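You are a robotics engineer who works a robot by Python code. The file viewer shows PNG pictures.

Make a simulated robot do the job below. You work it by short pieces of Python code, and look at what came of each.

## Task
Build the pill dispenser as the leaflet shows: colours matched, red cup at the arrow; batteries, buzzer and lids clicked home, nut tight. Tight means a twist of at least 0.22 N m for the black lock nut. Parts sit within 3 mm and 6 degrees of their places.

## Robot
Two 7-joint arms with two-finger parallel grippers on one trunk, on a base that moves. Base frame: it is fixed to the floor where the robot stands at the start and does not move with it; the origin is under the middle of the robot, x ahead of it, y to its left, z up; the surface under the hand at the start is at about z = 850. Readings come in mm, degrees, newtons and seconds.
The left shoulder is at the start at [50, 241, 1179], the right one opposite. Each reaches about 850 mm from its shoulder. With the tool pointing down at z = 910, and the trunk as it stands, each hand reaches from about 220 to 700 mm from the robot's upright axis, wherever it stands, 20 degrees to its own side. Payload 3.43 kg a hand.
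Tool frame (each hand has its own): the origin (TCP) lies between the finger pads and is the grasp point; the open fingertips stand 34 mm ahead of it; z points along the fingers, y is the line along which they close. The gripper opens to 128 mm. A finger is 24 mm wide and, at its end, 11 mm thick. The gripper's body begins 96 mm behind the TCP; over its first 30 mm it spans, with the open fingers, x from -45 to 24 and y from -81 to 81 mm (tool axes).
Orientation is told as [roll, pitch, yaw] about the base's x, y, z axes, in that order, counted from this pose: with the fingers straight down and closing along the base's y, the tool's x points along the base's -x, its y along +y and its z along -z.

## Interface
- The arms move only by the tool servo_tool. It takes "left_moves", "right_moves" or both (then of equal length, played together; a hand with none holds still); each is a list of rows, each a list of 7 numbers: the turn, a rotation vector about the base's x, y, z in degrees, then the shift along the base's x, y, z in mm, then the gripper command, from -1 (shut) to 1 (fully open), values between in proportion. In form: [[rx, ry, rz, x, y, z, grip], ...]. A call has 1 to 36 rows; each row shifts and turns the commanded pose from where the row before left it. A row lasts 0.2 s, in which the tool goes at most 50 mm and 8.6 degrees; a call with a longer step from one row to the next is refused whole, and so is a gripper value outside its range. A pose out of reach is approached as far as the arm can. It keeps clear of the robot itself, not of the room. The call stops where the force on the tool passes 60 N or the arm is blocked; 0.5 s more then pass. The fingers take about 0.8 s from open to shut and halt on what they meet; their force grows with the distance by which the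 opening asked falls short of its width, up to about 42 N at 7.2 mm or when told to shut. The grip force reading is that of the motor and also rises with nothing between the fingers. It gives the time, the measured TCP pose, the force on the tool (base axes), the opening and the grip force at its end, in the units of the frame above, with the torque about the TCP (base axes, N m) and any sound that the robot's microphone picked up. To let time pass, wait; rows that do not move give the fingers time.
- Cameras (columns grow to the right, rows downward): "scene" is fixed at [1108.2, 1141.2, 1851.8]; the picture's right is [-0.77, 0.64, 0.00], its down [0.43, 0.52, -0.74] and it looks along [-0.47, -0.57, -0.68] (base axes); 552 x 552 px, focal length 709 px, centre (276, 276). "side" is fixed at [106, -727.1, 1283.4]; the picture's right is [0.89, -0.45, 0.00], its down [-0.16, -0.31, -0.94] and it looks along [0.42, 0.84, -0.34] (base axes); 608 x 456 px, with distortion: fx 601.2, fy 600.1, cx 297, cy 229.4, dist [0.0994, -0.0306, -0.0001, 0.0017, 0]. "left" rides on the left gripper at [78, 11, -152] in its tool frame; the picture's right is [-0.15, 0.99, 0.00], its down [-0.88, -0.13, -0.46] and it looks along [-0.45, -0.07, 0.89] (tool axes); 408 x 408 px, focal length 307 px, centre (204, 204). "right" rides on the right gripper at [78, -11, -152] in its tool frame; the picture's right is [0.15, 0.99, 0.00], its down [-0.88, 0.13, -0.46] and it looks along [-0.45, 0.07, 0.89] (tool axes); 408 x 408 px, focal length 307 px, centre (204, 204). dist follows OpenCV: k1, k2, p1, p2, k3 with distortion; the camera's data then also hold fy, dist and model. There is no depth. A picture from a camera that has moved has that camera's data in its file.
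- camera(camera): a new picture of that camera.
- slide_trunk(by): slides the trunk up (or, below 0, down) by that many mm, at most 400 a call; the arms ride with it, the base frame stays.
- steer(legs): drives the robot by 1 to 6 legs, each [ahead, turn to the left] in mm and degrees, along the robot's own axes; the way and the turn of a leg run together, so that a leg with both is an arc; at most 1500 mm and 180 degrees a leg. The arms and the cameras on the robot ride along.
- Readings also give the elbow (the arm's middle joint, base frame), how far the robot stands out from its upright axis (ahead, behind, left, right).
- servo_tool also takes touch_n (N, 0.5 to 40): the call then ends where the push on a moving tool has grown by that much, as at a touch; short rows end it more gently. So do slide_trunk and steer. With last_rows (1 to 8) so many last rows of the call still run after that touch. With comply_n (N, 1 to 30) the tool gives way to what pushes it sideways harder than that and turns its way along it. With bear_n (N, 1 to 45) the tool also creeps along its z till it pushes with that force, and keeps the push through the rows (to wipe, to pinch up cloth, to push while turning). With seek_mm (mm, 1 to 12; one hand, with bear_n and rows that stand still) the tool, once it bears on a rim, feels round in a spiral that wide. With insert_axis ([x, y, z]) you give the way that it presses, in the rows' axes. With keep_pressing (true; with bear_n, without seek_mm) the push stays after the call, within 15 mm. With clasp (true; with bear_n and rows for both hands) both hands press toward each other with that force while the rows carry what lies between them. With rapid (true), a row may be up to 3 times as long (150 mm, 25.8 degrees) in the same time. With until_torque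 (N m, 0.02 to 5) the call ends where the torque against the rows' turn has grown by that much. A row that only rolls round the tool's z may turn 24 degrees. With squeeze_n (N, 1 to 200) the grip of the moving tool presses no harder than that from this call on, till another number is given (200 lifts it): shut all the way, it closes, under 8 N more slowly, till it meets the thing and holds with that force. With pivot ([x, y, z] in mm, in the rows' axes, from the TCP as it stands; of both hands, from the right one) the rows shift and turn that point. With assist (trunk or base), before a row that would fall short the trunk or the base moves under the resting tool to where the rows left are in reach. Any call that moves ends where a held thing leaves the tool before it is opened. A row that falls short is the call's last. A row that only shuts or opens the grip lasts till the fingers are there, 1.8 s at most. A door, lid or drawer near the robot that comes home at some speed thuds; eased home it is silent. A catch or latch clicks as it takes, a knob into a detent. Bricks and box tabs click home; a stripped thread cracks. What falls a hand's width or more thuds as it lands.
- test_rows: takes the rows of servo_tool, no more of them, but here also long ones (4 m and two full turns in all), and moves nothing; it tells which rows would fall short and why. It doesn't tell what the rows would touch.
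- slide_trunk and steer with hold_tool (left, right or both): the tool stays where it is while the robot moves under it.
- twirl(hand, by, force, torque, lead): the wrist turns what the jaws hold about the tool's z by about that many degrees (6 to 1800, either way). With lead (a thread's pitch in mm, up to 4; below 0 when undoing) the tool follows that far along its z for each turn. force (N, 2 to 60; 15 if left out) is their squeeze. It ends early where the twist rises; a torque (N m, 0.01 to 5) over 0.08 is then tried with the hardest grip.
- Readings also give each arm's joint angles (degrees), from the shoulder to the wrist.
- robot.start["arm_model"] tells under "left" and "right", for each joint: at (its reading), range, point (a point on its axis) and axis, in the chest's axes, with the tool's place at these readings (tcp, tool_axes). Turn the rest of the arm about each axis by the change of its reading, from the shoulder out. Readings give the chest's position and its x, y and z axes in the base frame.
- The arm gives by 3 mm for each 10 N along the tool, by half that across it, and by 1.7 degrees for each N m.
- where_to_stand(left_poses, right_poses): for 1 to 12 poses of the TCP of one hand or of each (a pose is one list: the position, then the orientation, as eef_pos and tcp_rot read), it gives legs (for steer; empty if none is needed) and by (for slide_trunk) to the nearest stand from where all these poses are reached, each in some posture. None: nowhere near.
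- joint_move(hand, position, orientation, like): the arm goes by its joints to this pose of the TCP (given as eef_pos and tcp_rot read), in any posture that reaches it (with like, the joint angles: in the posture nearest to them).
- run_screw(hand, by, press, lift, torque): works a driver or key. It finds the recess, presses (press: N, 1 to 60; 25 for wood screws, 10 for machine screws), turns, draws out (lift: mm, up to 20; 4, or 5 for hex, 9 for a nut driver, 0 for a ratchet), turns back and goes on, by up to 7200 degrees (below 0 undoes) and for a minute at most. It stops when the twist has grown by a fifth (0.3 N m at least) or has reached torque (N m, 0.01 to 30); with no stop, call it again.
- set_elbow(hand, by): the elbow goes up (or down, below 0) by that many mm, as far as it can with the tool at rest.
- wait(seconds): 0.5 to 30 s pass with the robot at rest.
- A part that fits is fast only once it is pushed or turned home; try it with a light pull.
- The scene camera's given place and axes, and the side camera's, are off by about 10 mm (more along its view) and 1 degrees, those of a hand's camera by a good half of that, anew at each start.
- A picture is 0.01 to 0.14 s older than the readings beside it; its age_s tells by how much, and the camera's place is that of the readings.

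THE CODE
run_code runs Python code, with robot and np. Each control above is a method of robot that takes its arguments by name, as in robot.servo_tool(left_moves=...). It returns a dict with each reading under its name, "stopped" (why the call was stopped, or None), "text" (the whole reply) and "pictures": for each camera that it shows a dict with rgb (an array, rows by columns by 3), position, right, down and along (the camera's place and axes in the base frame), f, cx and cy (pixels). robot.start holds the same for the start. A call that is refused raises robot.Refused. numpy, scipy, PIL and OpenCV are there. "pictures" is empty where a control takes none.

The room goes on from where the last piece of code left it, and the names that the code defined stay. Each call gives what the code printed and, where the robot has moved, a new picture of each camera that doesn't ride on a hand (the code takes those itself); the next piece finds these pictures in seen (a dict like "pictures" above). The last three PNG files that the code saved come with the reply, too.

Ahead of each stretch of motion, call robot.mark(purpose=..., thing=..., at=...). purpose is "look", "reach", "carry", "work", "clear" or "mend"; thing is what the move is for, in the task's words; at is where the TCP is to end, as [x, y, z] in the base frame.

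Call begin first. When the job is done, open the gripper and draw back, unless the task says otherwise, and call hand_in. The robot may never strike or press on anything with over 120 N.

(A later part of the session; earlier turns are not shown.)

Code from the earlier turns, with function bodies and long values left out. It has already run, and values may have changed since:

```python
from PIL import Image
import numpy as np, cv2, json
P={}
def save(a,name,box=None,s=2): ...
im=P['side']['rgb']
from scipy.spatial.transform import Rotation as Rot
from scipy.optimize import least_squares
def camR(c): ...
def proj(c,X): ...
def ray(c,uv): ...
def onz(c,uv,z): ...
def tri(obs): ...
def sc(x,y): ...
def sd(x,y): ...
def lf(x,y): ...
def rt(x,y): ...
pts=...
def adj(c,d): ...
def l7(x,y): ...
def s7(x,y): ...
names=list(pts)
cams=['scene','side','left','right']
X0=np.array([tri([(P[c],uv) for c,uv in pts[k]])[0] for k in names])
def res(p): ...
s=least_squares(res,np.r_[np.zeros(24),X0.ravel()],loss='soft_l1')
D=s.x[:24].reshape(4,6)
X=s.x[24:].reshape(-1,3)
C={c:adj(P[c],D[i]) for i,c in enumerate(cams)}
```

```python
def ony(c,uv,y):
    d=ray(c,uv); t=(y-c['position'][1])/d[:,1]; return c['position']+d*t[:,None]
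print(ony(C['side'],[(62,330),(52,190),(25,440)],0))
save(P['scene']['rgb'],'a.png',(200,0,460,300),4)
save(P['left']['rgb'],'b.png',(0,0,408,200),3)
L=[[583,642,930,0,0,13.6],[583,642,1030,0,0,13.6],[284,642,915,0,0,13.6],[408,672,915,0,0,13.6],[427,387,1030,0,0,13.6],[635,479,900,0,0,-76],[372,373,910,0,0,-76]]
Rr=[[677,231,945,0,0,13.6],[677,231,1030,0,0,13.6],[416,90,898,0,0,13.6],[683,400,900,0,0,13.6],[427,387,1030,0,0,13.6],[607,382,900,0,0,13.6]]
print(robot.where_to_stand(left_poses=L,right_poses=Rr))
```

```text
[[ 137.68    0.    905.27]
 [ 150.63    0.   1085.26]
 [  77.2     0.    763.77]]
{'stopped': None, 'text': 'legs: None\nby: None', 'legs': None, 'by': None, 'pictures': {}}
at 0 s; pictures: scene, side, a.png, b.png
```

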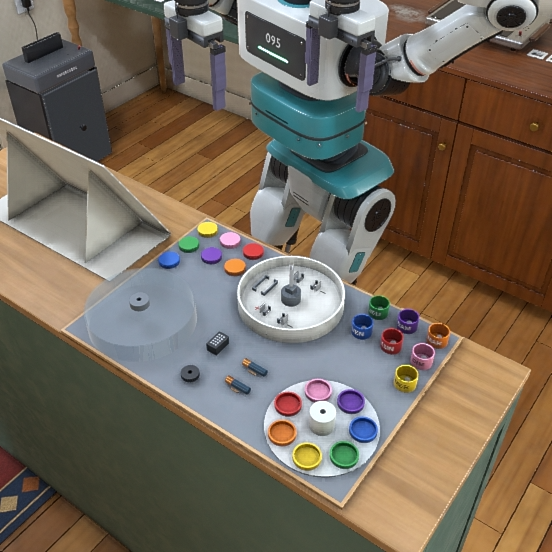

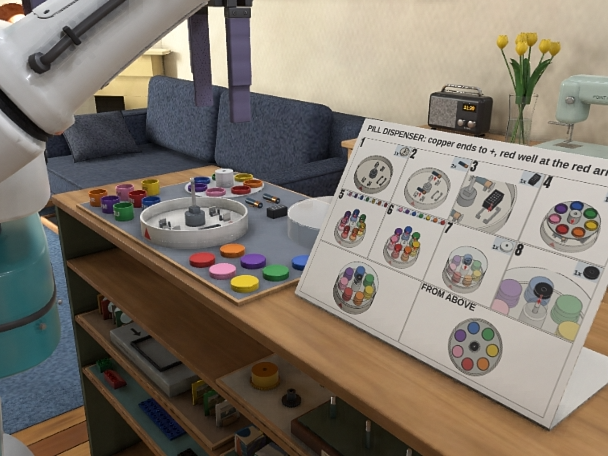

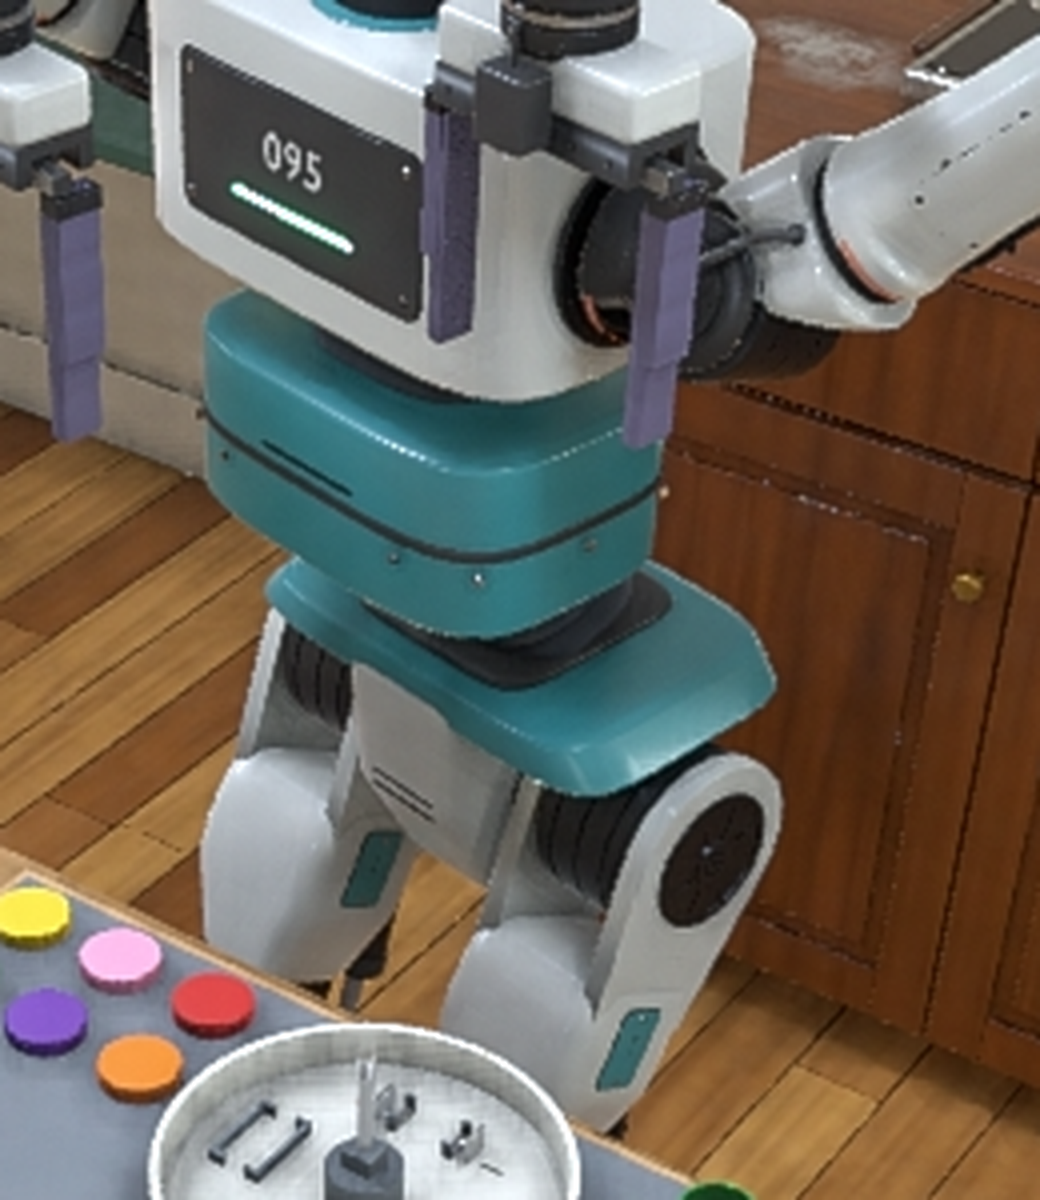

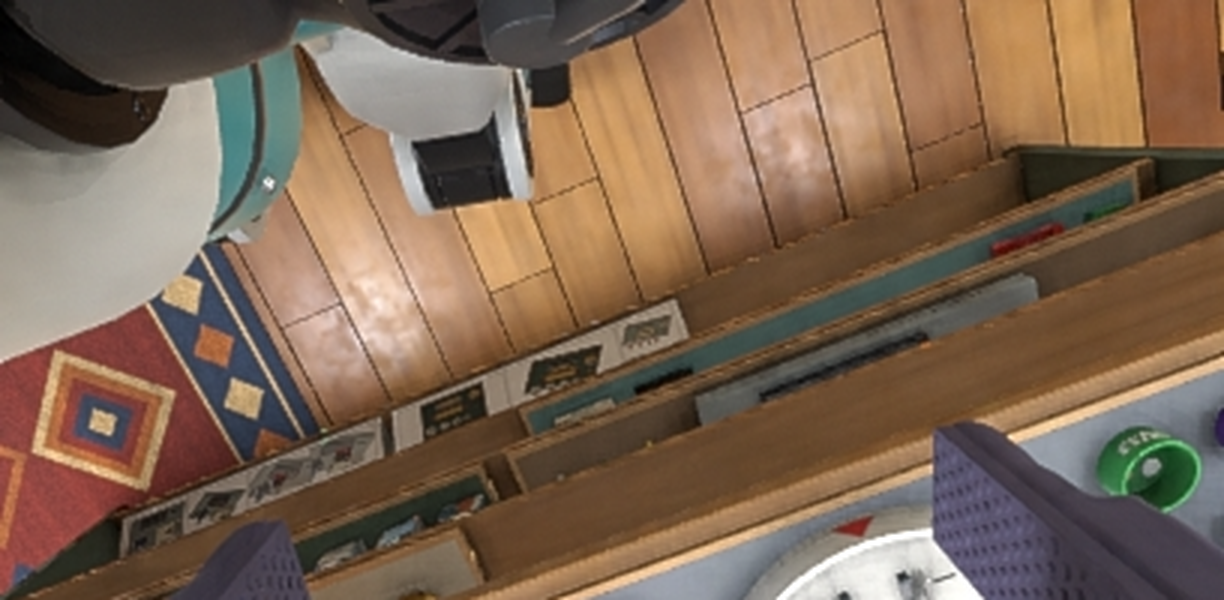

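```python
for nm,LL,RR in [('car',[L[0],L[1],L[4]],None),('cups',[L[2],L[3],L[4]],None),('carcups',L[:5],None),('bat',L[5:],None),('R',None,Rr),('cov',None,[Rr[0],Rr[1],Rr[4]]),('carcov',L[:2],Rr[:2])]:
    kw={}
    if LL: kw['left_poses']=LL
    if RR: kw['right_poses']=RR
    r=robot.where_to_stand(**kw); print(nm,r['legs'],r['by'])
AM=robot.start['arm_model']
R0=np.diag([-1.,1,-1])
def rpy2R(rpy): return Rot.from_euler('xyz',rpy,degrees=True).as_matrix()@R0
def R2rpy(R): return Rot.from_matrix(R@R0.T).as_euler('xyz',degrees=True)
def fk(h,q,full=False):
    m=AM[h]; R=np.eye(3); t=np.zeros(3); pts_=[]
    for i in range(7):
        a=np.array(m['axis'][i]); p=np.array(m['point'][i]); pts_.append(R@p+t)
        Ri=Rot.from_rotvec(a/np.linalg.norm(a)*np.radians(q[i]-m['at'][i])).as_matrix()
        t=R@(p-Ri@p)+t; R=R@Ri
    out=(R@np.array(m['tcp'])+t, R@np.array(m['tool_axes']).T)
    return out+(pts_,) if full else out
def ik(h,p,R,q0):
    rg=np.array(AM[h]['range'],float)
    def f(q):
        pp,RR=fk(h,q); return np.r_[pp-p,200*Rot.from_matrix(RR@R.T).as_rotvec(),0.01*(q-q0)]
    s=least_squares(f,np.clip(q0,rg[:,0]+2.1,rg[:,1]-2.1),bounds=(rg[:,0]+2,rg[:,1]-2))
    return s.x,np.linalg.norm(s.fun[:6])
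for h in ['left','right']:
    print(fk(h,AM[h]['at']))
print(onz(C['left'],[(470/3,208/3)],400),onz(C['left'],[(470/3,208/3)],100))
```

```text
car [[0.0, -90.0], [-225.0, 0.0], [0.0, 60.0]] 0.0
cups [[0.0, -90.0], [-150.0, 0.0], [0.0, 90.0]] 0.0
carcups [[0.0, -90.0], [-225.0, 0.0], [0.0, 60.0]] 0.0
bat [[75.0, 0.0], [0.0, -30.0]] 0.0
R [[0.0, -90.0], [-300.0, 0.0], [0.0, 150.0]] 0.0
cov [[75.0, 0.0], [0.0, 60.0]] 0.0
carcov None None
(array([188.5, 240. ,  27.3]), array([[-1., -0.,  0.],
       [-0.,  1., -0.],
       [-0., -0., -1.]]))
(array([371.6,  26.7,   6.1]), array([[-1.,  0.,  0.],
       [ 0.,  1.,  0.],
       [-0.,  0., -1.]]))
[[152.98 113.25 400.  ]] [[164.88  68.86 100.  ]]
at 0 s; pictures: scene, side
```

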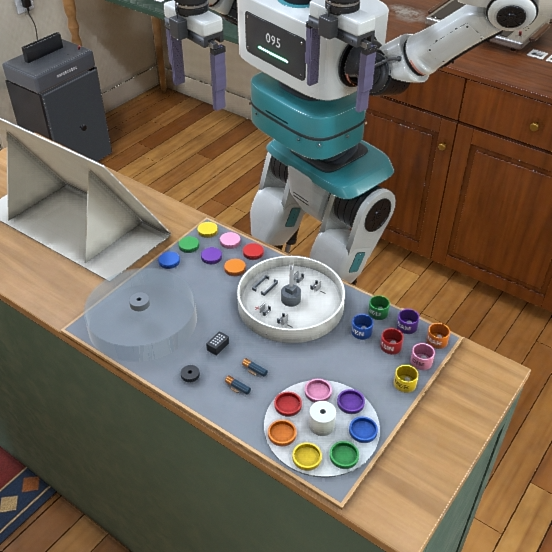

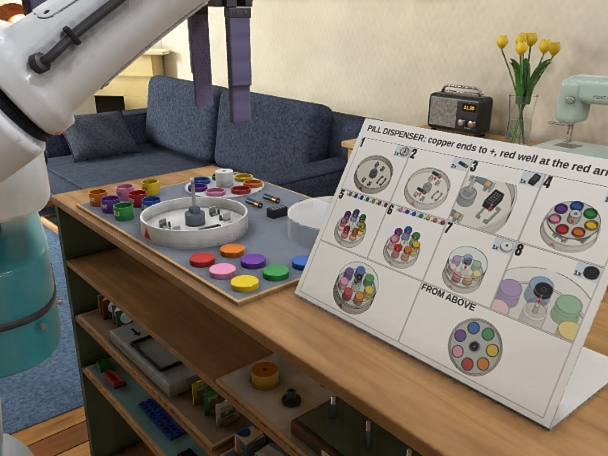

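```python
def shot(c,n=6):
    ps=[robot.camera(camera=c)['pictures'][c] for _ in range(n)]
    p=dict(ps[-1]); p['rgb']=np.mean([q['rgb'].astype(np.float32) for q in ps],0); return p
def save(a,name,box=None,s=2,sharp=0):
    a=np.asarray(a,np.float32)
    if box: a=a[int(box[1]):int(box[3]),int(box[0]):int(box[2])]
    if sharp: a=a+sharp*(a-cv2.GaussianBlur(a,(0,0),1.0))
    a=cv2.resize(a,None,fx=s,fy=s,interpolation=cv2.INTER_CUBIC)
    Image.fromarray(np.clip(a,0,255).astype(np.uint8)).save(name)
S0={c:shot(c,10) for c in cams}
print(robot.camera(camera='side')['text'])
print([np.std(S0[c]['rgb']-P[c]['rgb']) for c in cams])
save(S0['side']['rgb'],'a.png',(325,195,430,320),11,1.2)
save(S0['right']['rgb'],'b.png',(60,180,210,300),9,1.0)
save(S0['scene']['rgb'],'c.png',(340,285,460,400),9,0.5)
```

```text
taken
[np.float32(0.8290909), np.float32(2.632353), np.float32(1.8835318), np.float32(1.475668)]
at 0 s; pictures: a.png, b.png, c.png
```

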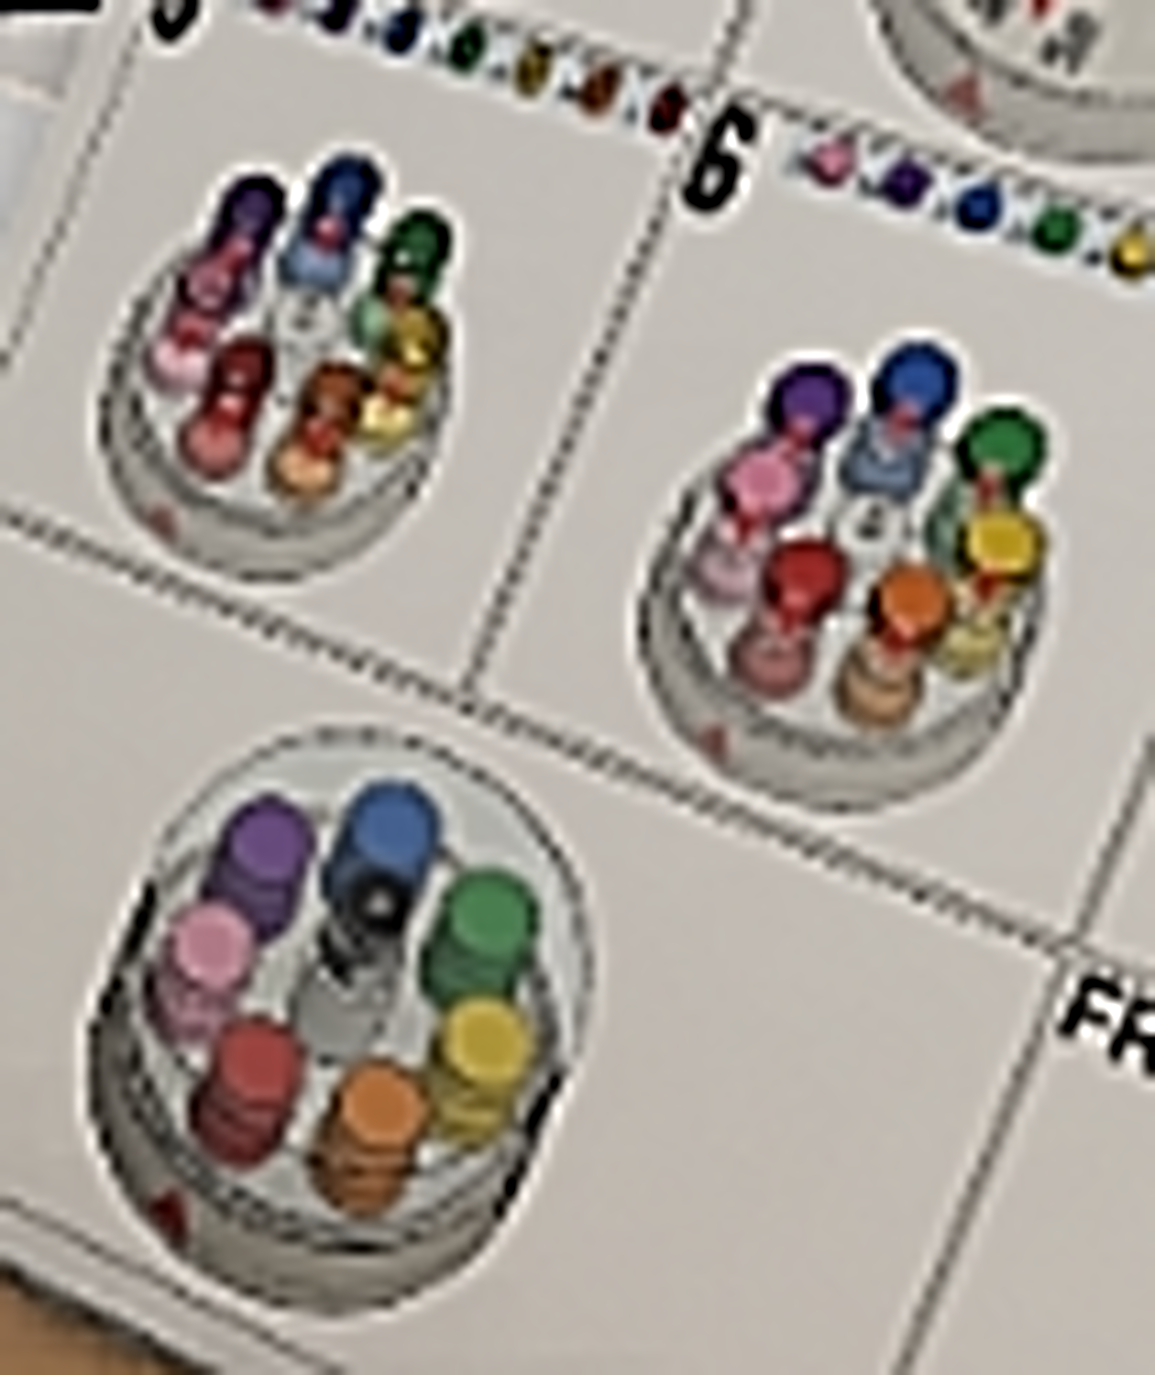

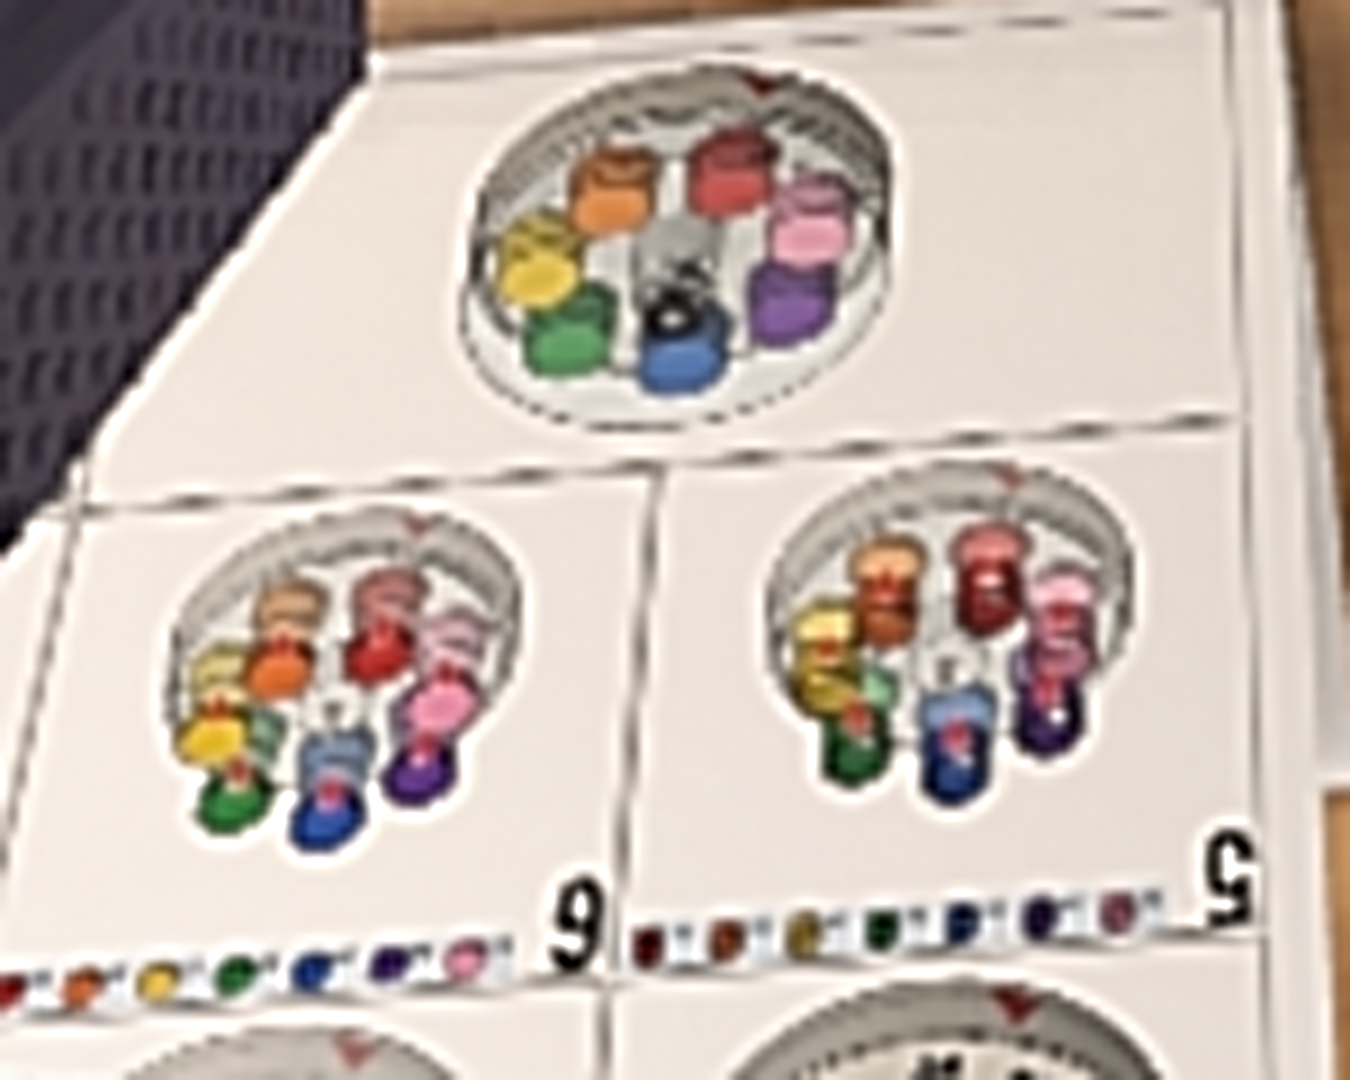

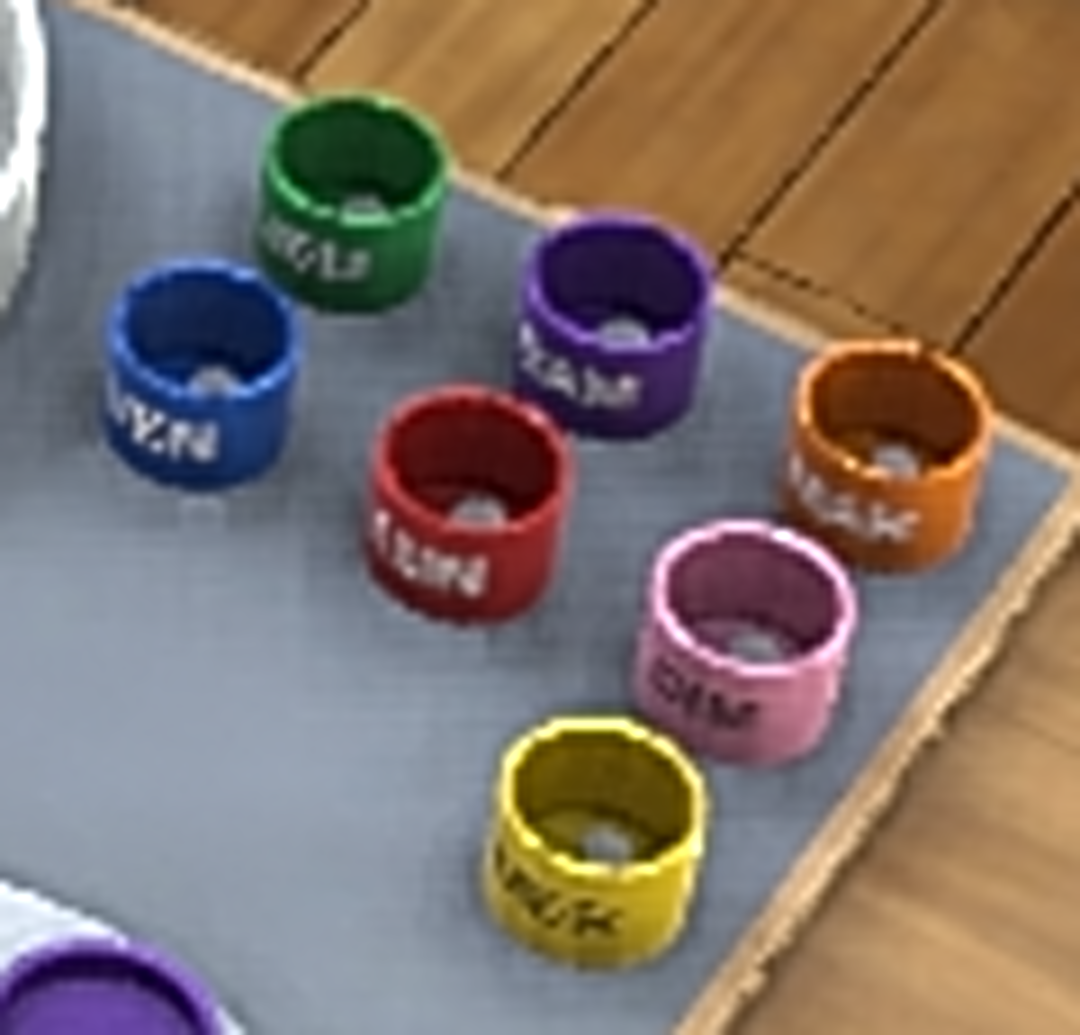

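```python
TH=13.6
U=np.array([np.cos(np.radians(TH)),np.sin(np.radians(TH)),0]); V=np.array([-U[1],U[0],0])
def uv(p): p=np.atleast_2d(p); return np.c_[p@U,p@V,p[:,2]]
print('cab',uv(onz(C['scene'],[(400,245),(550,308)],0)), uv(onz(C['scene'],[(440,65),(550,103)],900)))
print('edge',uv(onz(C['right'],[rt(830,250),rt(1200,218),rt(1620,188)],856)),uv(onz(C['scene'],[(529,369),(2,152)],856)))
print('shelf bottom',uv(onz(C['left'],[(600/3,320/3),(1000/3,158/3),(125/3,512/3)],60)))
def Rz(a): return Rot.from_euler('z',a,degrees=True).as_matrix()
def reach(h,p,yaw,su,sv,q0=None):
    o=su*U+sv*V+[0,0,1179]; pl=Rz(TH).T@(np.array(p,float)-o)
    q,e=ik(h,pl,Rz(yaw)@R0,np.array(AM[h]['at']) if q0 is None else q0); return np.round(q),round(e,1)
for su,sv in [(145,285)]:
    for h,nm,p,yaw in [('left','bat2',[635,479,900],90),('left','bat2hi',[635,479,1000],90),('left','car',[583,642,925],90),('left','carhi',[583,642,1040],90),('left','base',[427,387,1040],0),('left','cupo',[284,642,915],90),('left','cupg',[313,517,915],90),('left','cupg',[313,517,915],30),('left','red',[359,370,940],90),('left','red',[359,370,940],30),
      ('right','nut',[683,400,900],-45),('left','nut',[683,400,900],45),('right','cov',[677,231,950],-45),('right','cov',[677,231,1060],-45),('right','buz',[607,382,900],0),('right','buz',[607,382,900],-90),('right','lidy',[416,90,900],-45),('right','lidr',[385,215,900],-45),('right','red',[359,370,960],-45),('right','pur',[420,455,960],0)]:
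        print(h,nm,yaw,*reach(h,p,yaw,su,sv))
def drive(legs,x=0,y=0,a=0):
    out=[]
    for d,t in legs:
        for i in range(50):
            a+=t/100; x+=d/50*np.cos(np.radians(a)); y+=d/50*np.sin(np.radians(a)); a+=t/100; out.append((x,y,a))
    return np.array(out)
f=lambda p:[ (lambda e:np.r_[uv([e[0],e[1],0])[0,:2]-[145,285]])(drive([[40,96],[p[0],0],[140,-82.4],[p[1],0]])[-1])][0]
s=least_squares(f,[100,20]); print(s.x)
legs=[[40,96],[s.x[0],0],[140,-82.4],[s.x[1],0]]
T=drive(legs)
for b in [(170,-170),(100,-230),(-280,-200),(150,-150)]:
    print(b,max((np.array([x,y,0])+Rz(a)@[b[0],b[1],0])@U for x,y,a in T))
```

```text
cab [[-762.14  -57.8     0.  ]
 [-764.85  569.47    0.  ]] [[-558.2    71.09  900.  ]
 [-524.88  419.68  900.  ]]
edge [[ 364.54 -369.24  856.  ]
 [ 366.35  -79.62  856.  ]
 [ 372.87  234.53  856.  ]] [[ 381.92  722.57  856.  ]
 [ 478.28 -666.53  856.  ]]
shelf bottom [[ 368.29  124.76   60.  ]
 [ 373.47  667.47   60.  ]
 [ 360.5  -639.15   60.  ]]
left bat2 90 [-64. 145.  52. 102. -75.  40. -32.] 141.7
left bat2hi 90 [-64. 145.  64.  97. -72.  54. -34.] 119.0
left car 90 [-64. 145.  48.  88. -67.  57. -50.] 46.1
left carhi 90 [-64. 145.  66.  79. -68.  80. -51.] 29.8
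left base 0 [-64. 145.  81. 122. -70.  68. -96.] 77.2
left cupo 90 [-33. 126.  17. 142. -86.  54. -23.] 0.7
left cupg 90 [-60. 145.  53. 139. -87.  60.   5.] 0.0
left cupg 30 [-60. 145.  53. 139. -87.  60. -55.] 0.0
left red 90 [-64. 145.  66. 135. -82.  52.   5.] 88.1
left red 30 [-64. 145.  66. 135. -82.  52. -55.] 88.0
right nut -45 [  91.   -2. -107.   35.  -75.   81. -100.] 0.0
left nut 45 [-64. 145.  54. 105. -77.  33. -73.] 206.9
right cov -45 [ 101.   32. -107.   72.  -78.   82.  -97.] 0.0
right cov -45 [ 110.   30. -104.   67.  -73.   94.  -99.] 0.0
right buz 0 [  95.   13. -107.   71.  -80.   77. -124.] 0.0
right buz -90 [  98.   11. -112.   71.  -75.   74.  -34.] 0.0
right lidy -45 [ 100.   81. -111.  141.  -98.   81.  -74.] 0.0
right lidr -45 [  97.   48. -108.  140.  -97.   78.  -43.] 0.0
right red -45 [ 111.   13. -104.  121.  -77.   73.  -32.] 0.0
right pur 0 [ 105.    3. -102.   96.  -76.   78.  -90.] 0.0
[182.08  -4.85]
(170, -170) 334.727337854706
(100, -230) 315.97314287855454
(-280, -200) 214.57063020675687
(150, -150) 308.8216922058604
at 0 s; pictures: none, as the robot has not moved
```

```python
f=lambda p:(lambda e:uv([e[0],e[1],0])[0,:2]-[143,310])(drive([[20,p[0]],[p[1],0],[120,-(p[0]-13.6)],[20,0]])[-1])
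s=least_squares(f,[90,200]); t1,d=s.x
legs=[[20,round(t1,1)],[round(d,1),0],[120,round(-(t1-13.6+0.0),1)],[20,0]]; print(legs)
T=drive(legs)
for b in [(170,-170),(100,-230),(-280,-200)]:
    print(b,max((np.array([x,y,0])+Rz(a)@[b[0],b[1],0])@U for x,y,a in T))
e=T[-1]
S0state=robot.start
robot.mark(purpose='reach',thing='pill dispenser parts on the mat',at=list(np.array([e[0],e[1],0])+Rz(13.6)@[372,27,1185]))
r=robot.steer(legs=legs); print(r['text'])
```

```text
[[20, np.float64(96.9)], [np.float64(228.5), 0], [120, np.float64(-83.3)], [20, 0]]
(170, -170) 314.33216670999053
(100, -230) 301.3151904451547
(-280, -200) 207.152004337577
time_s: 14.6
left_eef_pos: [97.0, 618.6, 1206.1]
left_tcp_rot: [-0.1, -0.1, 24.2]
left_wrist_force: [0.2, -0.4, 0.4]
left_torque: [0.0, -0.01, -0.05]
left_grip_width: 128.0
left_finger_force: 0.0
left_joint angles: [18.1, 131.0, 36.4, 129.3, -23.4, 97.3, -128.2]
left_elbow: [-168.7, 748.8, 1385.7]
right_eef_pos: [351.8, 500.0, 1185.5]
right_tcp_rot: [0.0, 0.0, 24.2]
right_wrist_force: [-0.2, -0.3, 0.2]
right_torque: [0.01, 0.01, -0.03]
right_grip_width: 128.1
right_finger_force: 0.0
right_joint angles: [123.7, 7.0, -85.8, 83.0, -57.2, 101.2, -99.4]
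right_elbow: [411.0, 209.2, 1351.5]
trunk travel left (down, up): [-350.0, 51.0]
robot x, y, heading: [24.2, 323.9, 24.2]
stands out: [417.0, 280.0, 539.0, 316.0]
chest position: [22.7, 323.2, 1178.4]
chest axes: [[0.9123, 0.4095, 0.0], [-0.4095, 0.9123, 0.0], [0.0, 0.0, 1.0]]
stops so far: 1
stopped in leg 3: the robot was blocked (the scanner: something stands in the base's way); the commanded pose is now the measured one
at 15 s; pictures: scene, side
```

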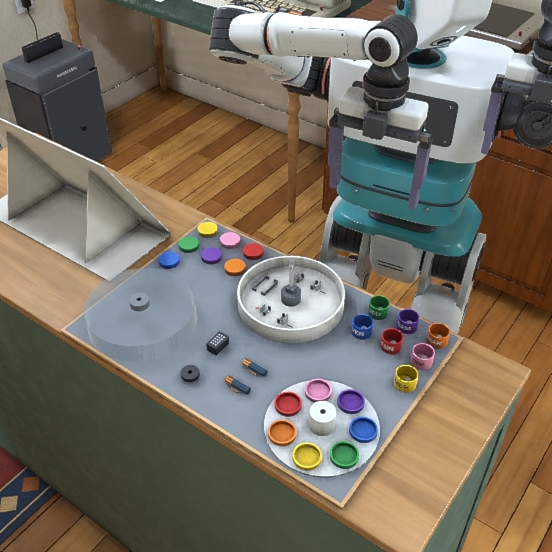

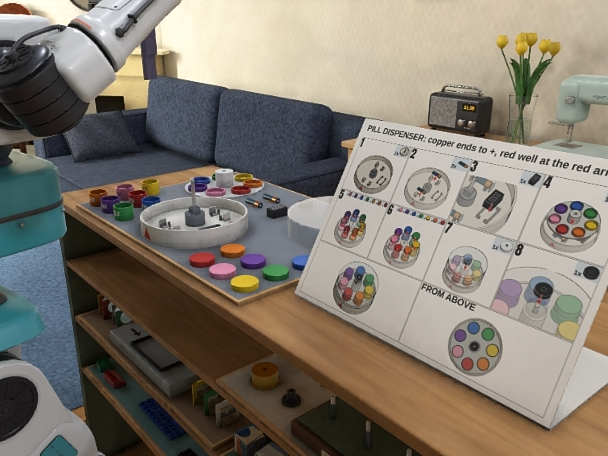

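```python
ST=r
S1={c:shot(c,6) for c in cams}
for c in ['left','right']: print({k:v for k,v in S1[c].items() if k!='rgb'})
save(S1['left']['rgb'],'a.png',None,3)
save(S1['right']['rgb'],'b.png',None,3)
print(robot.camera(camera='left').keys())
```

```text
{'position': array([  21.1,  598.1, 1357.2]), 'right': array([-0.27,  0.96, -0.  ]), 'down': array([0.85, 0.24, 0.46]), 'along': array([ 0.44,  0.12, -0.89]), 'f': 307.4, 'cx': 204.0, 'cy': 204.0, 'age_s': 0.031}
{'position': array([ 285.5,  455.9, 1339.3]), 'right': array([-0.54,  0.84,  0.  ]), 'down': array([0.75, 0.48, 0.46]), 'along': array([ 0.39,  0.25, -0.89]), 'f': 307.4, 'cx': 204.0, 'cy': 204.0, 'age_s': 0.021}
dict_keys(['stopped', 'text', 'taken', 'pictures'])
at 15 s; pictures: a.png, b.png
```

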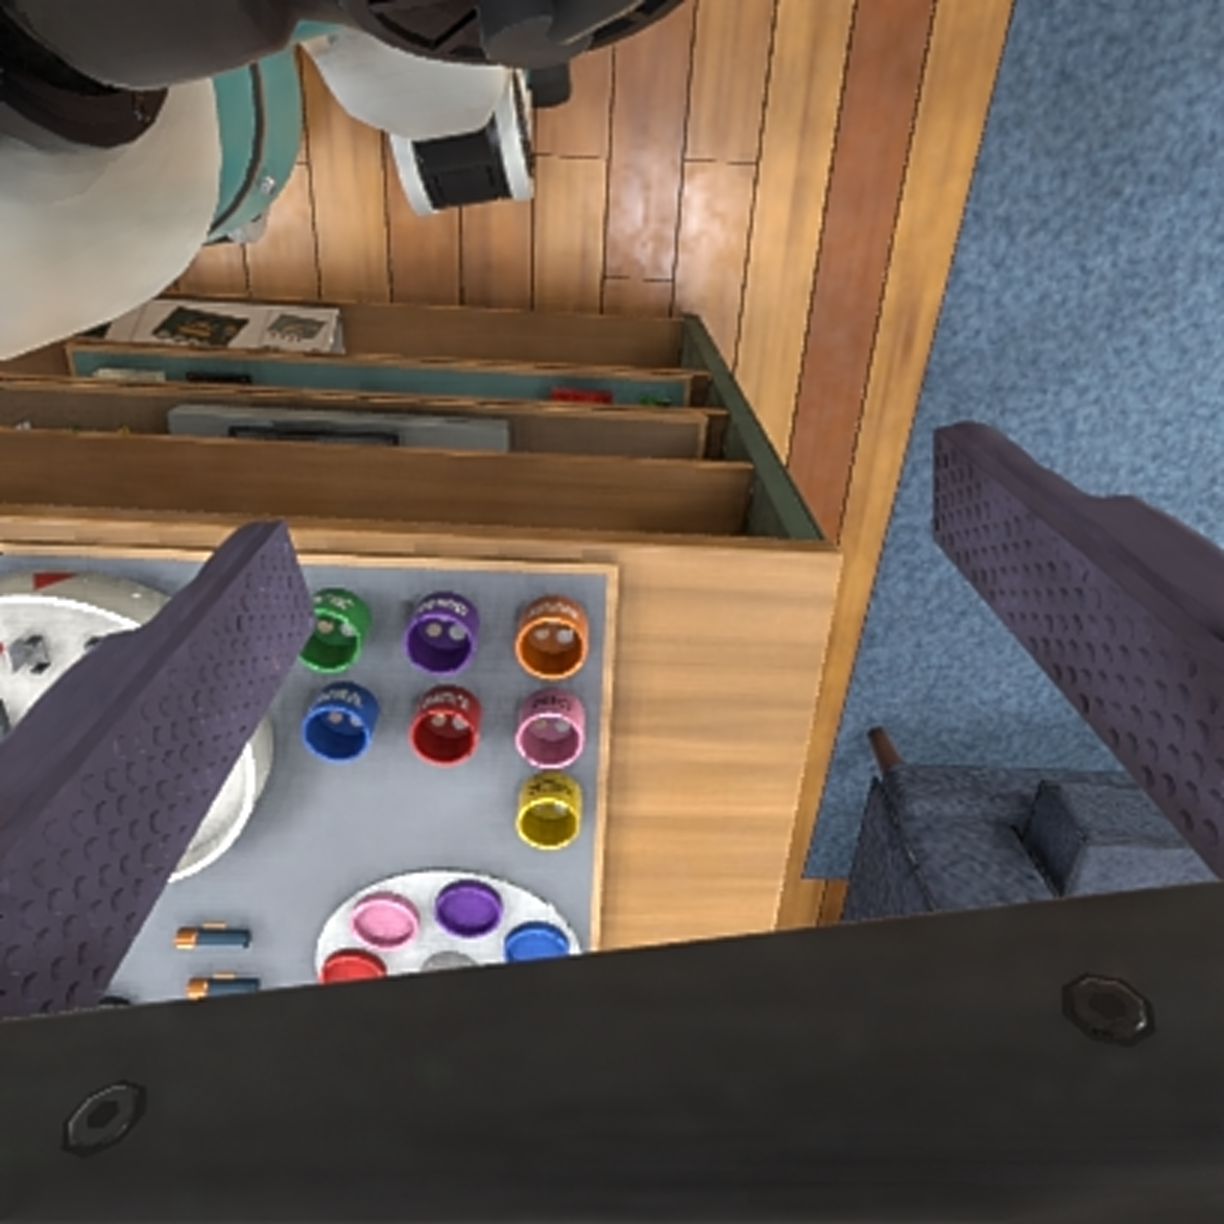

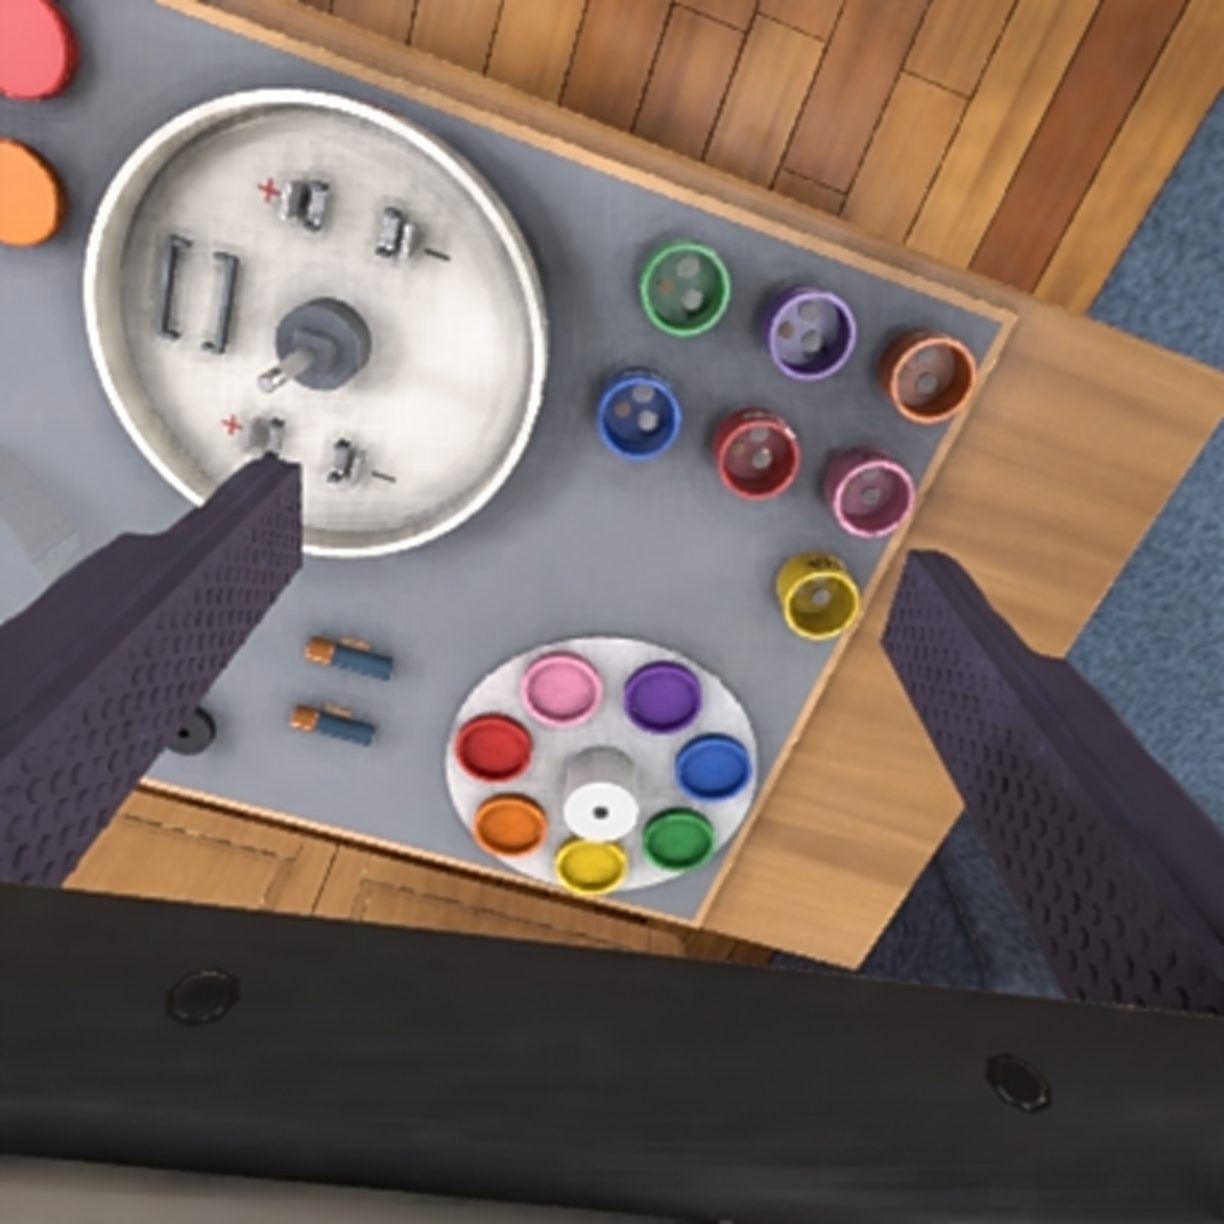

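```python
from scipy.ndimage import map_coordinates
import scipy.sparse as sp
PR={}; PRI={}   # parameters, priors
def par(n,v,sig=None,mean=None):
    PR[n]=np.atleast_1d(np.array(v,float)).copy()
    if sig is not None: PRI[n]=(np.atleast_1d(np.array(v if mean is None else mean,float)).copy(),np.ones(len(PR[n]))*sig)
for c in cams:
    k=1 if c in('scene','side') else 0.6
    par('cam_'+c,np.zeros(6),np.r_[[0.8*k]*3,[7*k]*3])
par('stand0',np.zeros(3),[2,2,0.15])
VW={}
def addview(n,cam,pic,stand=None):
    VW[n]=dict(cam=cam,pic=pic,R=camR(pic),p=np.array(pic['position'],float),stand=stand,lab=cv2.cvtColor((pic['rgb']/255).astype(np.float32),cv2.COLOR_RGB2Lab))
    if cam in('left','right'): par('v_'+n,np.zeros(6),[0.04]*3+[0.3]*3)
def rv(d):
    return cv2.Rodrigues(np.radians(np.array(d,float)))[0]
def vpars(n):
    v=VW[n]; l=['cam_'+v['cam']]
    if 'v_'+n in PR: l.append('v_'+n)
    if v['stand']: l.append(v['stand'])
    return l
def vpose(n):
    v=VW[n]; d=PR['cam_'+v['cam']]
    if 'v_'+n in PR: d=d+PR['v_'+n]
    R=v['R']@rv(d[:3]); p=v['p']+v['R']@d[3:]
    if v['stand']:
        s=PR[v['stand']]; Q=rv([0,0,s[2]]); R=Q@R; p=Q@p+[s[0],s[1],0]
    return R,p
def vcam(n):
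    R,p=vpose(n); c=dict(VW[n]['pic']); c['right'],c['down'],c['along']=R.T; c['position']=p; return c
def vproj(n,X):
    R,p=vpose(n); c=VW[n]['pic']; q=(np.atleast_2d(X)-p)@R
    x=q[:,0]/q[:,2]; y=q[:,1]/q[:,2]
    if 'dist' in c:
        k1,k2,p1,p2,k3=c['dist']; r2=x*x+y*y; d=1+k1*r2+k2*r2*r2
        x,y=x*d+2*p1*x*y+p2*(r2+2*x*x), y*d+p1*(r2+2*y*y)+2*p2*x*y
    return np.stack([c['cx']+c['f']*x, c['cy']+c.get('fy',c['f'])*y],1)
OBS={}  # key -> (param names, function, robust?)
def solve(it=4,fixed=(),only=None,verbose=True):
    keys=[k for k in OBS if only is None or only(k)]
    names=sorted({n for k in keys for n in OBS[k][0] if n not in fixed}); off={};N=0
    for n in names: off[n]=N; N+=len(PR[n])
    for _ in range(it):
        H=np.eye(N)*1e-6; g=np.zeros(N); tot=0;cnt=0
        for k in keys:
            ps,f,w0=OBS[k]; r=f(); cols=[];J=[]
            for n in ps:
                if n in fixed: continue
                for i in range(len(PR[n])):
                    PR[n][i]+=1e-3; J.append((f()-r)/1e-3); PR[n][i]-=1e-3; cols.append(off[n]+i)
            if not J: continue
            J=np.array(J).T; w=w0/(1+(r/1.5)**2)
            H[np.ix_(cols,cols)]+=J.T@(J*w[:,None]); g[cols]+=J.T@(w*r); tot+=np.sum(np.minimum(r*r,9));cnt+=len(r)
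        for n in names:
            if n in PRI:
                m,s=PRI[n]; idx=off[n]+np.arange(len(m)); H[idx,idx]+=1/s**2; g[idx]+=(PR[n]-m)/s**2
        dx=-np.linalg.solve(H,g)
        for n in names: PR[n]+=dx[off[n]:off[n]+len(PR[n])]
    Cv=np.sqrt(np.diag(np.linalg.inv(H)))
    global SD; SD={n:Cv[off[n]:off[n]+len(PR[n])] for n in names}
    if verbose: print('rms',np.sqrt(tot/cnt).round(2),cnt)
def addpt(view,name,px,sig=0.4):
    px=np.array(px,float)
    OBS[(view,name)]=(vpars(view)+[name],lambda:(vproj(view,PR[name])[0]-px)/sig,1.0)
def samp(img,pts):
    return np.stack([map_coordinates(img[...,i],[pts[...,1]-0.5,pts[...,0]-0.5],order=1,mode='nearest') for i in range(img.shape[2])],-1)
# circles: xy parameter, z = sum of parameters, r parameter
def circ(xy,zs,r,th):
    z=sum(PR[k][0]*s for k,s in zs); return np.stack([PR[xy][0]+PR[r][0]*np.cos(th),PR[xy][1]+PR[r][0]*np.sin(th),np.full(len(th),z)],1)
MASK={}
EDG={}
def addcirc(view,key,xy,zs,r,part='all',mode='chroma',win=2.5,sig=0.3,n=48,occl=None,minc=6):
    th=np.linspace(0,2*np.pi,n,endpoint=False); X=circ(xy,zs,r,th); R,p=vpose(view)
    if ((X-p)@R[:,2]).min()<30: return 0
    px=vproj(view,X); t=vproj(view,circ(xy,zs,r,th+0.01))-px; t/=np.linalg.norm(t,axis=1)[:,None]
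    nr=np.c_[t[:,1],-t[:,0]]; nr*=np.sign(np.sum(nr*(px-px.mean(0)),1))[:,None]
    d=p-X; d/=np.linalg.norm(d,axis=1)[:,None]; face=d[:,0]*np.cos(th)+d[:,1]*np.sin(th)
    ok={'all':face<9,'far':face<-0.02,'near':face>0.06}[part]
    lab=VW[view]['lab']; h,w=lab.shape[:2]
    ok&=(px[:,0]>4)&(px[:,0]<w-4)&(px[:,1]>4)&(px[:,1]<h-4)
    if view in MASK: ok&=samp(MASK[view][...,None].astype(np.float32),px)[:,0]<0.01
    if occl is not None: ok&=~occl(view,X)
    OBS.pop((view,key),None); EDG.pop((view,key),None)
    if ok.sum()<5: return 0
    s=np.arange(-win-1,win+1.01,0.25); Q=px[:,None]+s[None,:,None]*nr[:,None]
    if mode=='chroma':
        I=samp(VW[view]['pic']['rgb'].astype(np.float32),Q); I=I-I.mean(2,keepdims=True)
        a=I[:,:4].mean(1)-I[:,-4:].mean(1); an=np.linalg.norm(a,axis=1); F=np.einsum('nsk,nk->ns',I,a/(an[:,None]+1e-6)); G=F[:,:-4]-F[:,4:]
        ok&=np.linalg.norm(I[:,:4].mean(1),axis=1)>np.linalg.norm(I[:,-4:].mean(1),axis=1)+8
    else:
        F=samp(lab,Q)[...,0]*2.55
        G={'bright':lambda:F[:,:-4]-F[:,4:],'dark':lambda:F[:,4:]-F[:,:-4],'ridge':lambda:F[:,2:-2]-F.min(1,keepdims=True),'any':lambda:np.abs(F[:,4:]-F[:,:-4])}[mode]()
    sg=s[2:-2]; j=G.argmax(1); gm=G.max(1); ok&=(gm>minc)&(j>0)&(j<len(sg)-1)
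    W=np.clip(G-(0.8 if mode=='ridge' else 0.55)*gm[:,None],0,None)*(np.abs(sg[None]-sg[j][:,None])<=1.5); e=(W*sg).sum(1)/(W.sum(1)+1e-9)
    if ok.sum()<5: return 0
    E=(px+e[:,None]*nr)[ok]; nr=nr[ok]; th=th[ok]; EDG[(view,key)]=E
    OBS[(view,key)]=(vpars(view)+[xy,r]+[k for k,_ in zs],lambda:np.sum((vproj(view,circ(xy,zs,r,th))-E)*nr,1)/sig,min(1,12/n))
    return ok.sum()
def overlay(view,name,box=None,s=3,curves=(),marks=(),sharp=0):
    a=VW[view]['pic']['rgb'].astype(np.float32); 
    if box is None: box=(0,0,a.shape[1],a.shape[0])
    box=[int(b) for b in box]; box[0]=max(box[0],0); box[1]=max(box[1],0)
    a=a[box[1]:box[3],box[0]:box[2]]
    if sharp: a=a+sharp*(a-cv2.GaussianBlur(a,(0,0),1.0))
    a=np.clip(cv2.resize(a,None,fx=s,fy=s,interpolation=cv2.INTER_CUBIC),0,255).astype(np.uint8)
    T=lambda px:np.round(((px-box[:2])*s-0.5)*16).astype(np.int32)
    for X in curves: cv2.polylines(a,[T(vproj(view,X))],False,(0,255,255),1,cv2.LINE_AA,4)
    for X in marks:
        for q in T(vproj(view,X)): cv2.circle(a,tuple(int(x) for x in q),40,(255,0,255),-1,cv2.LINE_AA,4)
    for (v,k),E in EDG.items():
        if v==view and not sharp:
            for q in T(E): cv2.circle(a,tuple(int(x) for x in q),20,(255,0,0),-1,cv2.LINE_AA,4)
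    Image.fromarray(a).save(name)
addview('scene0','scene',S0['scene']); addview('side0','side',S0['side'])
addview('L0','left',S0['left'],'stand0'); addview('R0','right',S0['right'],'stand0')
addview('L1','left',S1['left']); addview('R1','right',S1['right'])
vm={'scene':'scene0','side':'side0','left':'L0','right':'R0'}
for k,x in zip(names,X):
    par('p_'+k,x)
    for c,px in pts[k]: addpt(vm[c],'p_'+k,px,0.5)
for k,px in {'plus1':(268,190),'plus2':(232,426),'minus1':(437,256),'cup_g':(685,289),'cup_o':(931,379),'cup_y':(820,604),'car_top':(601,812),'well_r':(493,748),'post':(268,383),'corner2':(1018,316)}.items(): addpt('R1','p_'+k,np.array(px)/3,0.5)
for k,px in {'cup_o':(551,650),'cup_y':(547,824),'corner2':(619,565)}.items(): addpt('L1','p_'+k,np.array(px)/3,0.5)
solve(6)
for k in PR: print(k,PR[k],SD.get(k))
```

```text
rms 0.45 144
cam_scene [ 0.4   0.63  0.67 -1.39 -7.98 -0.93] [0.23 0.2  0.26 5.17 5.66 5.33]
cam_side [-0.32 -0.54  0.27  1.36 -2.4  -2.18] [0.2  0.21 0.26 4.42 4.65 4.89]
cam_left [-0.02  0.3  -0.02  1.3   3.02  5.79] [0.3  0.29 0.21 3.05 3.04 2.81]
cam_right [ 0.34 -0.29 -0.1   3.7  -2.09 -1.47] [0.31 0.25 0.18 2.97 2.9  2.77]
stand0 [ 1.13 -0.36  0.  ] [1.49 1.61 0.12]
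v_L0 [-0.01  0.    0.    0.    0.09  0.01] [0.04 0.04 0.04 0.29 0.29 0.3 ]
v_R0 [ 0.01  0.   -0.01  0.01 -0.07  0.01] [0.04 0.04 0.04 0.29 0.29 0.3 ]
v_L1 [ 0.01  0.   -0.    0.01 -0.08  0.02] [0.04 0.04 0.04 0.29 0.29 0.3 ]
v_R1 [-0.01 -0.    0.01  0.01  0.06 -0.02] [0.04 0.04 0.04 0.29 0.29 0.3 ]
p_lid_y [417.61  91.39 873.21] [3.3  3.21 3.41]
p_lid_pk [402.14 153.45 873.45] [3.25 3.13 3.38]
p_lid_r [387.03 215.77 872.8 ] [3.21 3.05 3.37]
p_lid_g [478.76 106.13 873.23] [3.4  3.3  3.42]
p_lid_p [463.94 168.44 873.19] [3.35 3.22 3.39]
p_lid_o [448.6  230.67 873.03] [3.33 3.15 3.38]
p_lid_b [541.51 121.74 873.66] [3.55 3.42 3.53]
p_car_top [583.88 640.83 905.48] [3.74 3.29 3.48]
p_post [428.7  386.15 967.52] [3.08 2.87 3.17]
p_cover [678.52 231.78 921.7 ] [3.72 3.72 3.47]
p_corner [388.11  47.43 862.07] [3.31 3.23 3.46]
p_buz [608.15 382.24 883.1 ] [3.64 3.41 3.46]
p_plus2 [495.12 361.09 875.99] [3.39 3.14 3.37]
p_plus1 [383.07 333.31 874.71] [3.23 2.96 3.49]
p_minus1 [366.06 411.66 875.54] [3.21 2.89 3.5 ]
p_cup_g [314.66 517.03 891.79] [3.15 2.83 3.42]
p_cup_o [285.16 640.69 893.2 ] [3.26 2.86 3.53]
p_cup_y [409.14 670.42 893.53] [3.49 3.05 3.47]
p_corner2 [238.01 667.49 862.86] [3.3  2.9  3.69]
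p_well_r [599.24 571.98 875.7 ] [3.77 3.3  3.54]
at 15 s; pictures: none, as the robot has not moved
```

```python
MOUNT={'left':[],'right':[]}
def notemount(h,st,pic):
    Rt=rpy2R(st[h+'_tcp_rot']); pt=np.array(st[h+'_eef_pos'])
    MOUNT[h].append(np.r_[Rt.T@(pic['position']-pt),Rot.from_matrix(Rt.T@camR(pic)).as_rotvec(degrees=True)])
for h in MOUNT:
    notemount(h,robot.start,S0[h]); notemount(h,ST,S1[h]); print(np.array(MOUNT[h]))
def tile(items,name,s):
    ims=[cv2.resize(np.asarray(a,np.float32)[b[1]:b[3],b[0]:b[2]],None,fx=s,fy=s,interpolation=cv2.INTER_CUBIC) for a,b in items]
    Image.fromarray(np.clip(np.hstack(ims),0,255).astype(np.uint8)).save(name)
g=lambda a:255*(a/255)**0.7
tile([(g(S1['left']['rgb']),(65,160,125,230)),(g(S1['left']['rgb']),(295,130,355,200))],'a.png',12)
tile([(g(S1['right']['rgb']),(65,140,125,210)),(g(S1['right']['rgb']),(280,170,340,240))],'b.png',12)
```

```text
[[  77.11   13.2  -151.98  -20.05  -23.15   96.47]
 [  77.37   12.15 -151.26  -20.1   -23.21   96.27]]
[[  78.2   -12.83 -154.82  -22.4   -19.29   79.95]
 [  78.55  -13.05 -153.8   -22.51  -19.3    80.03]]
at 15 s; pictures: a.png, b.png
```

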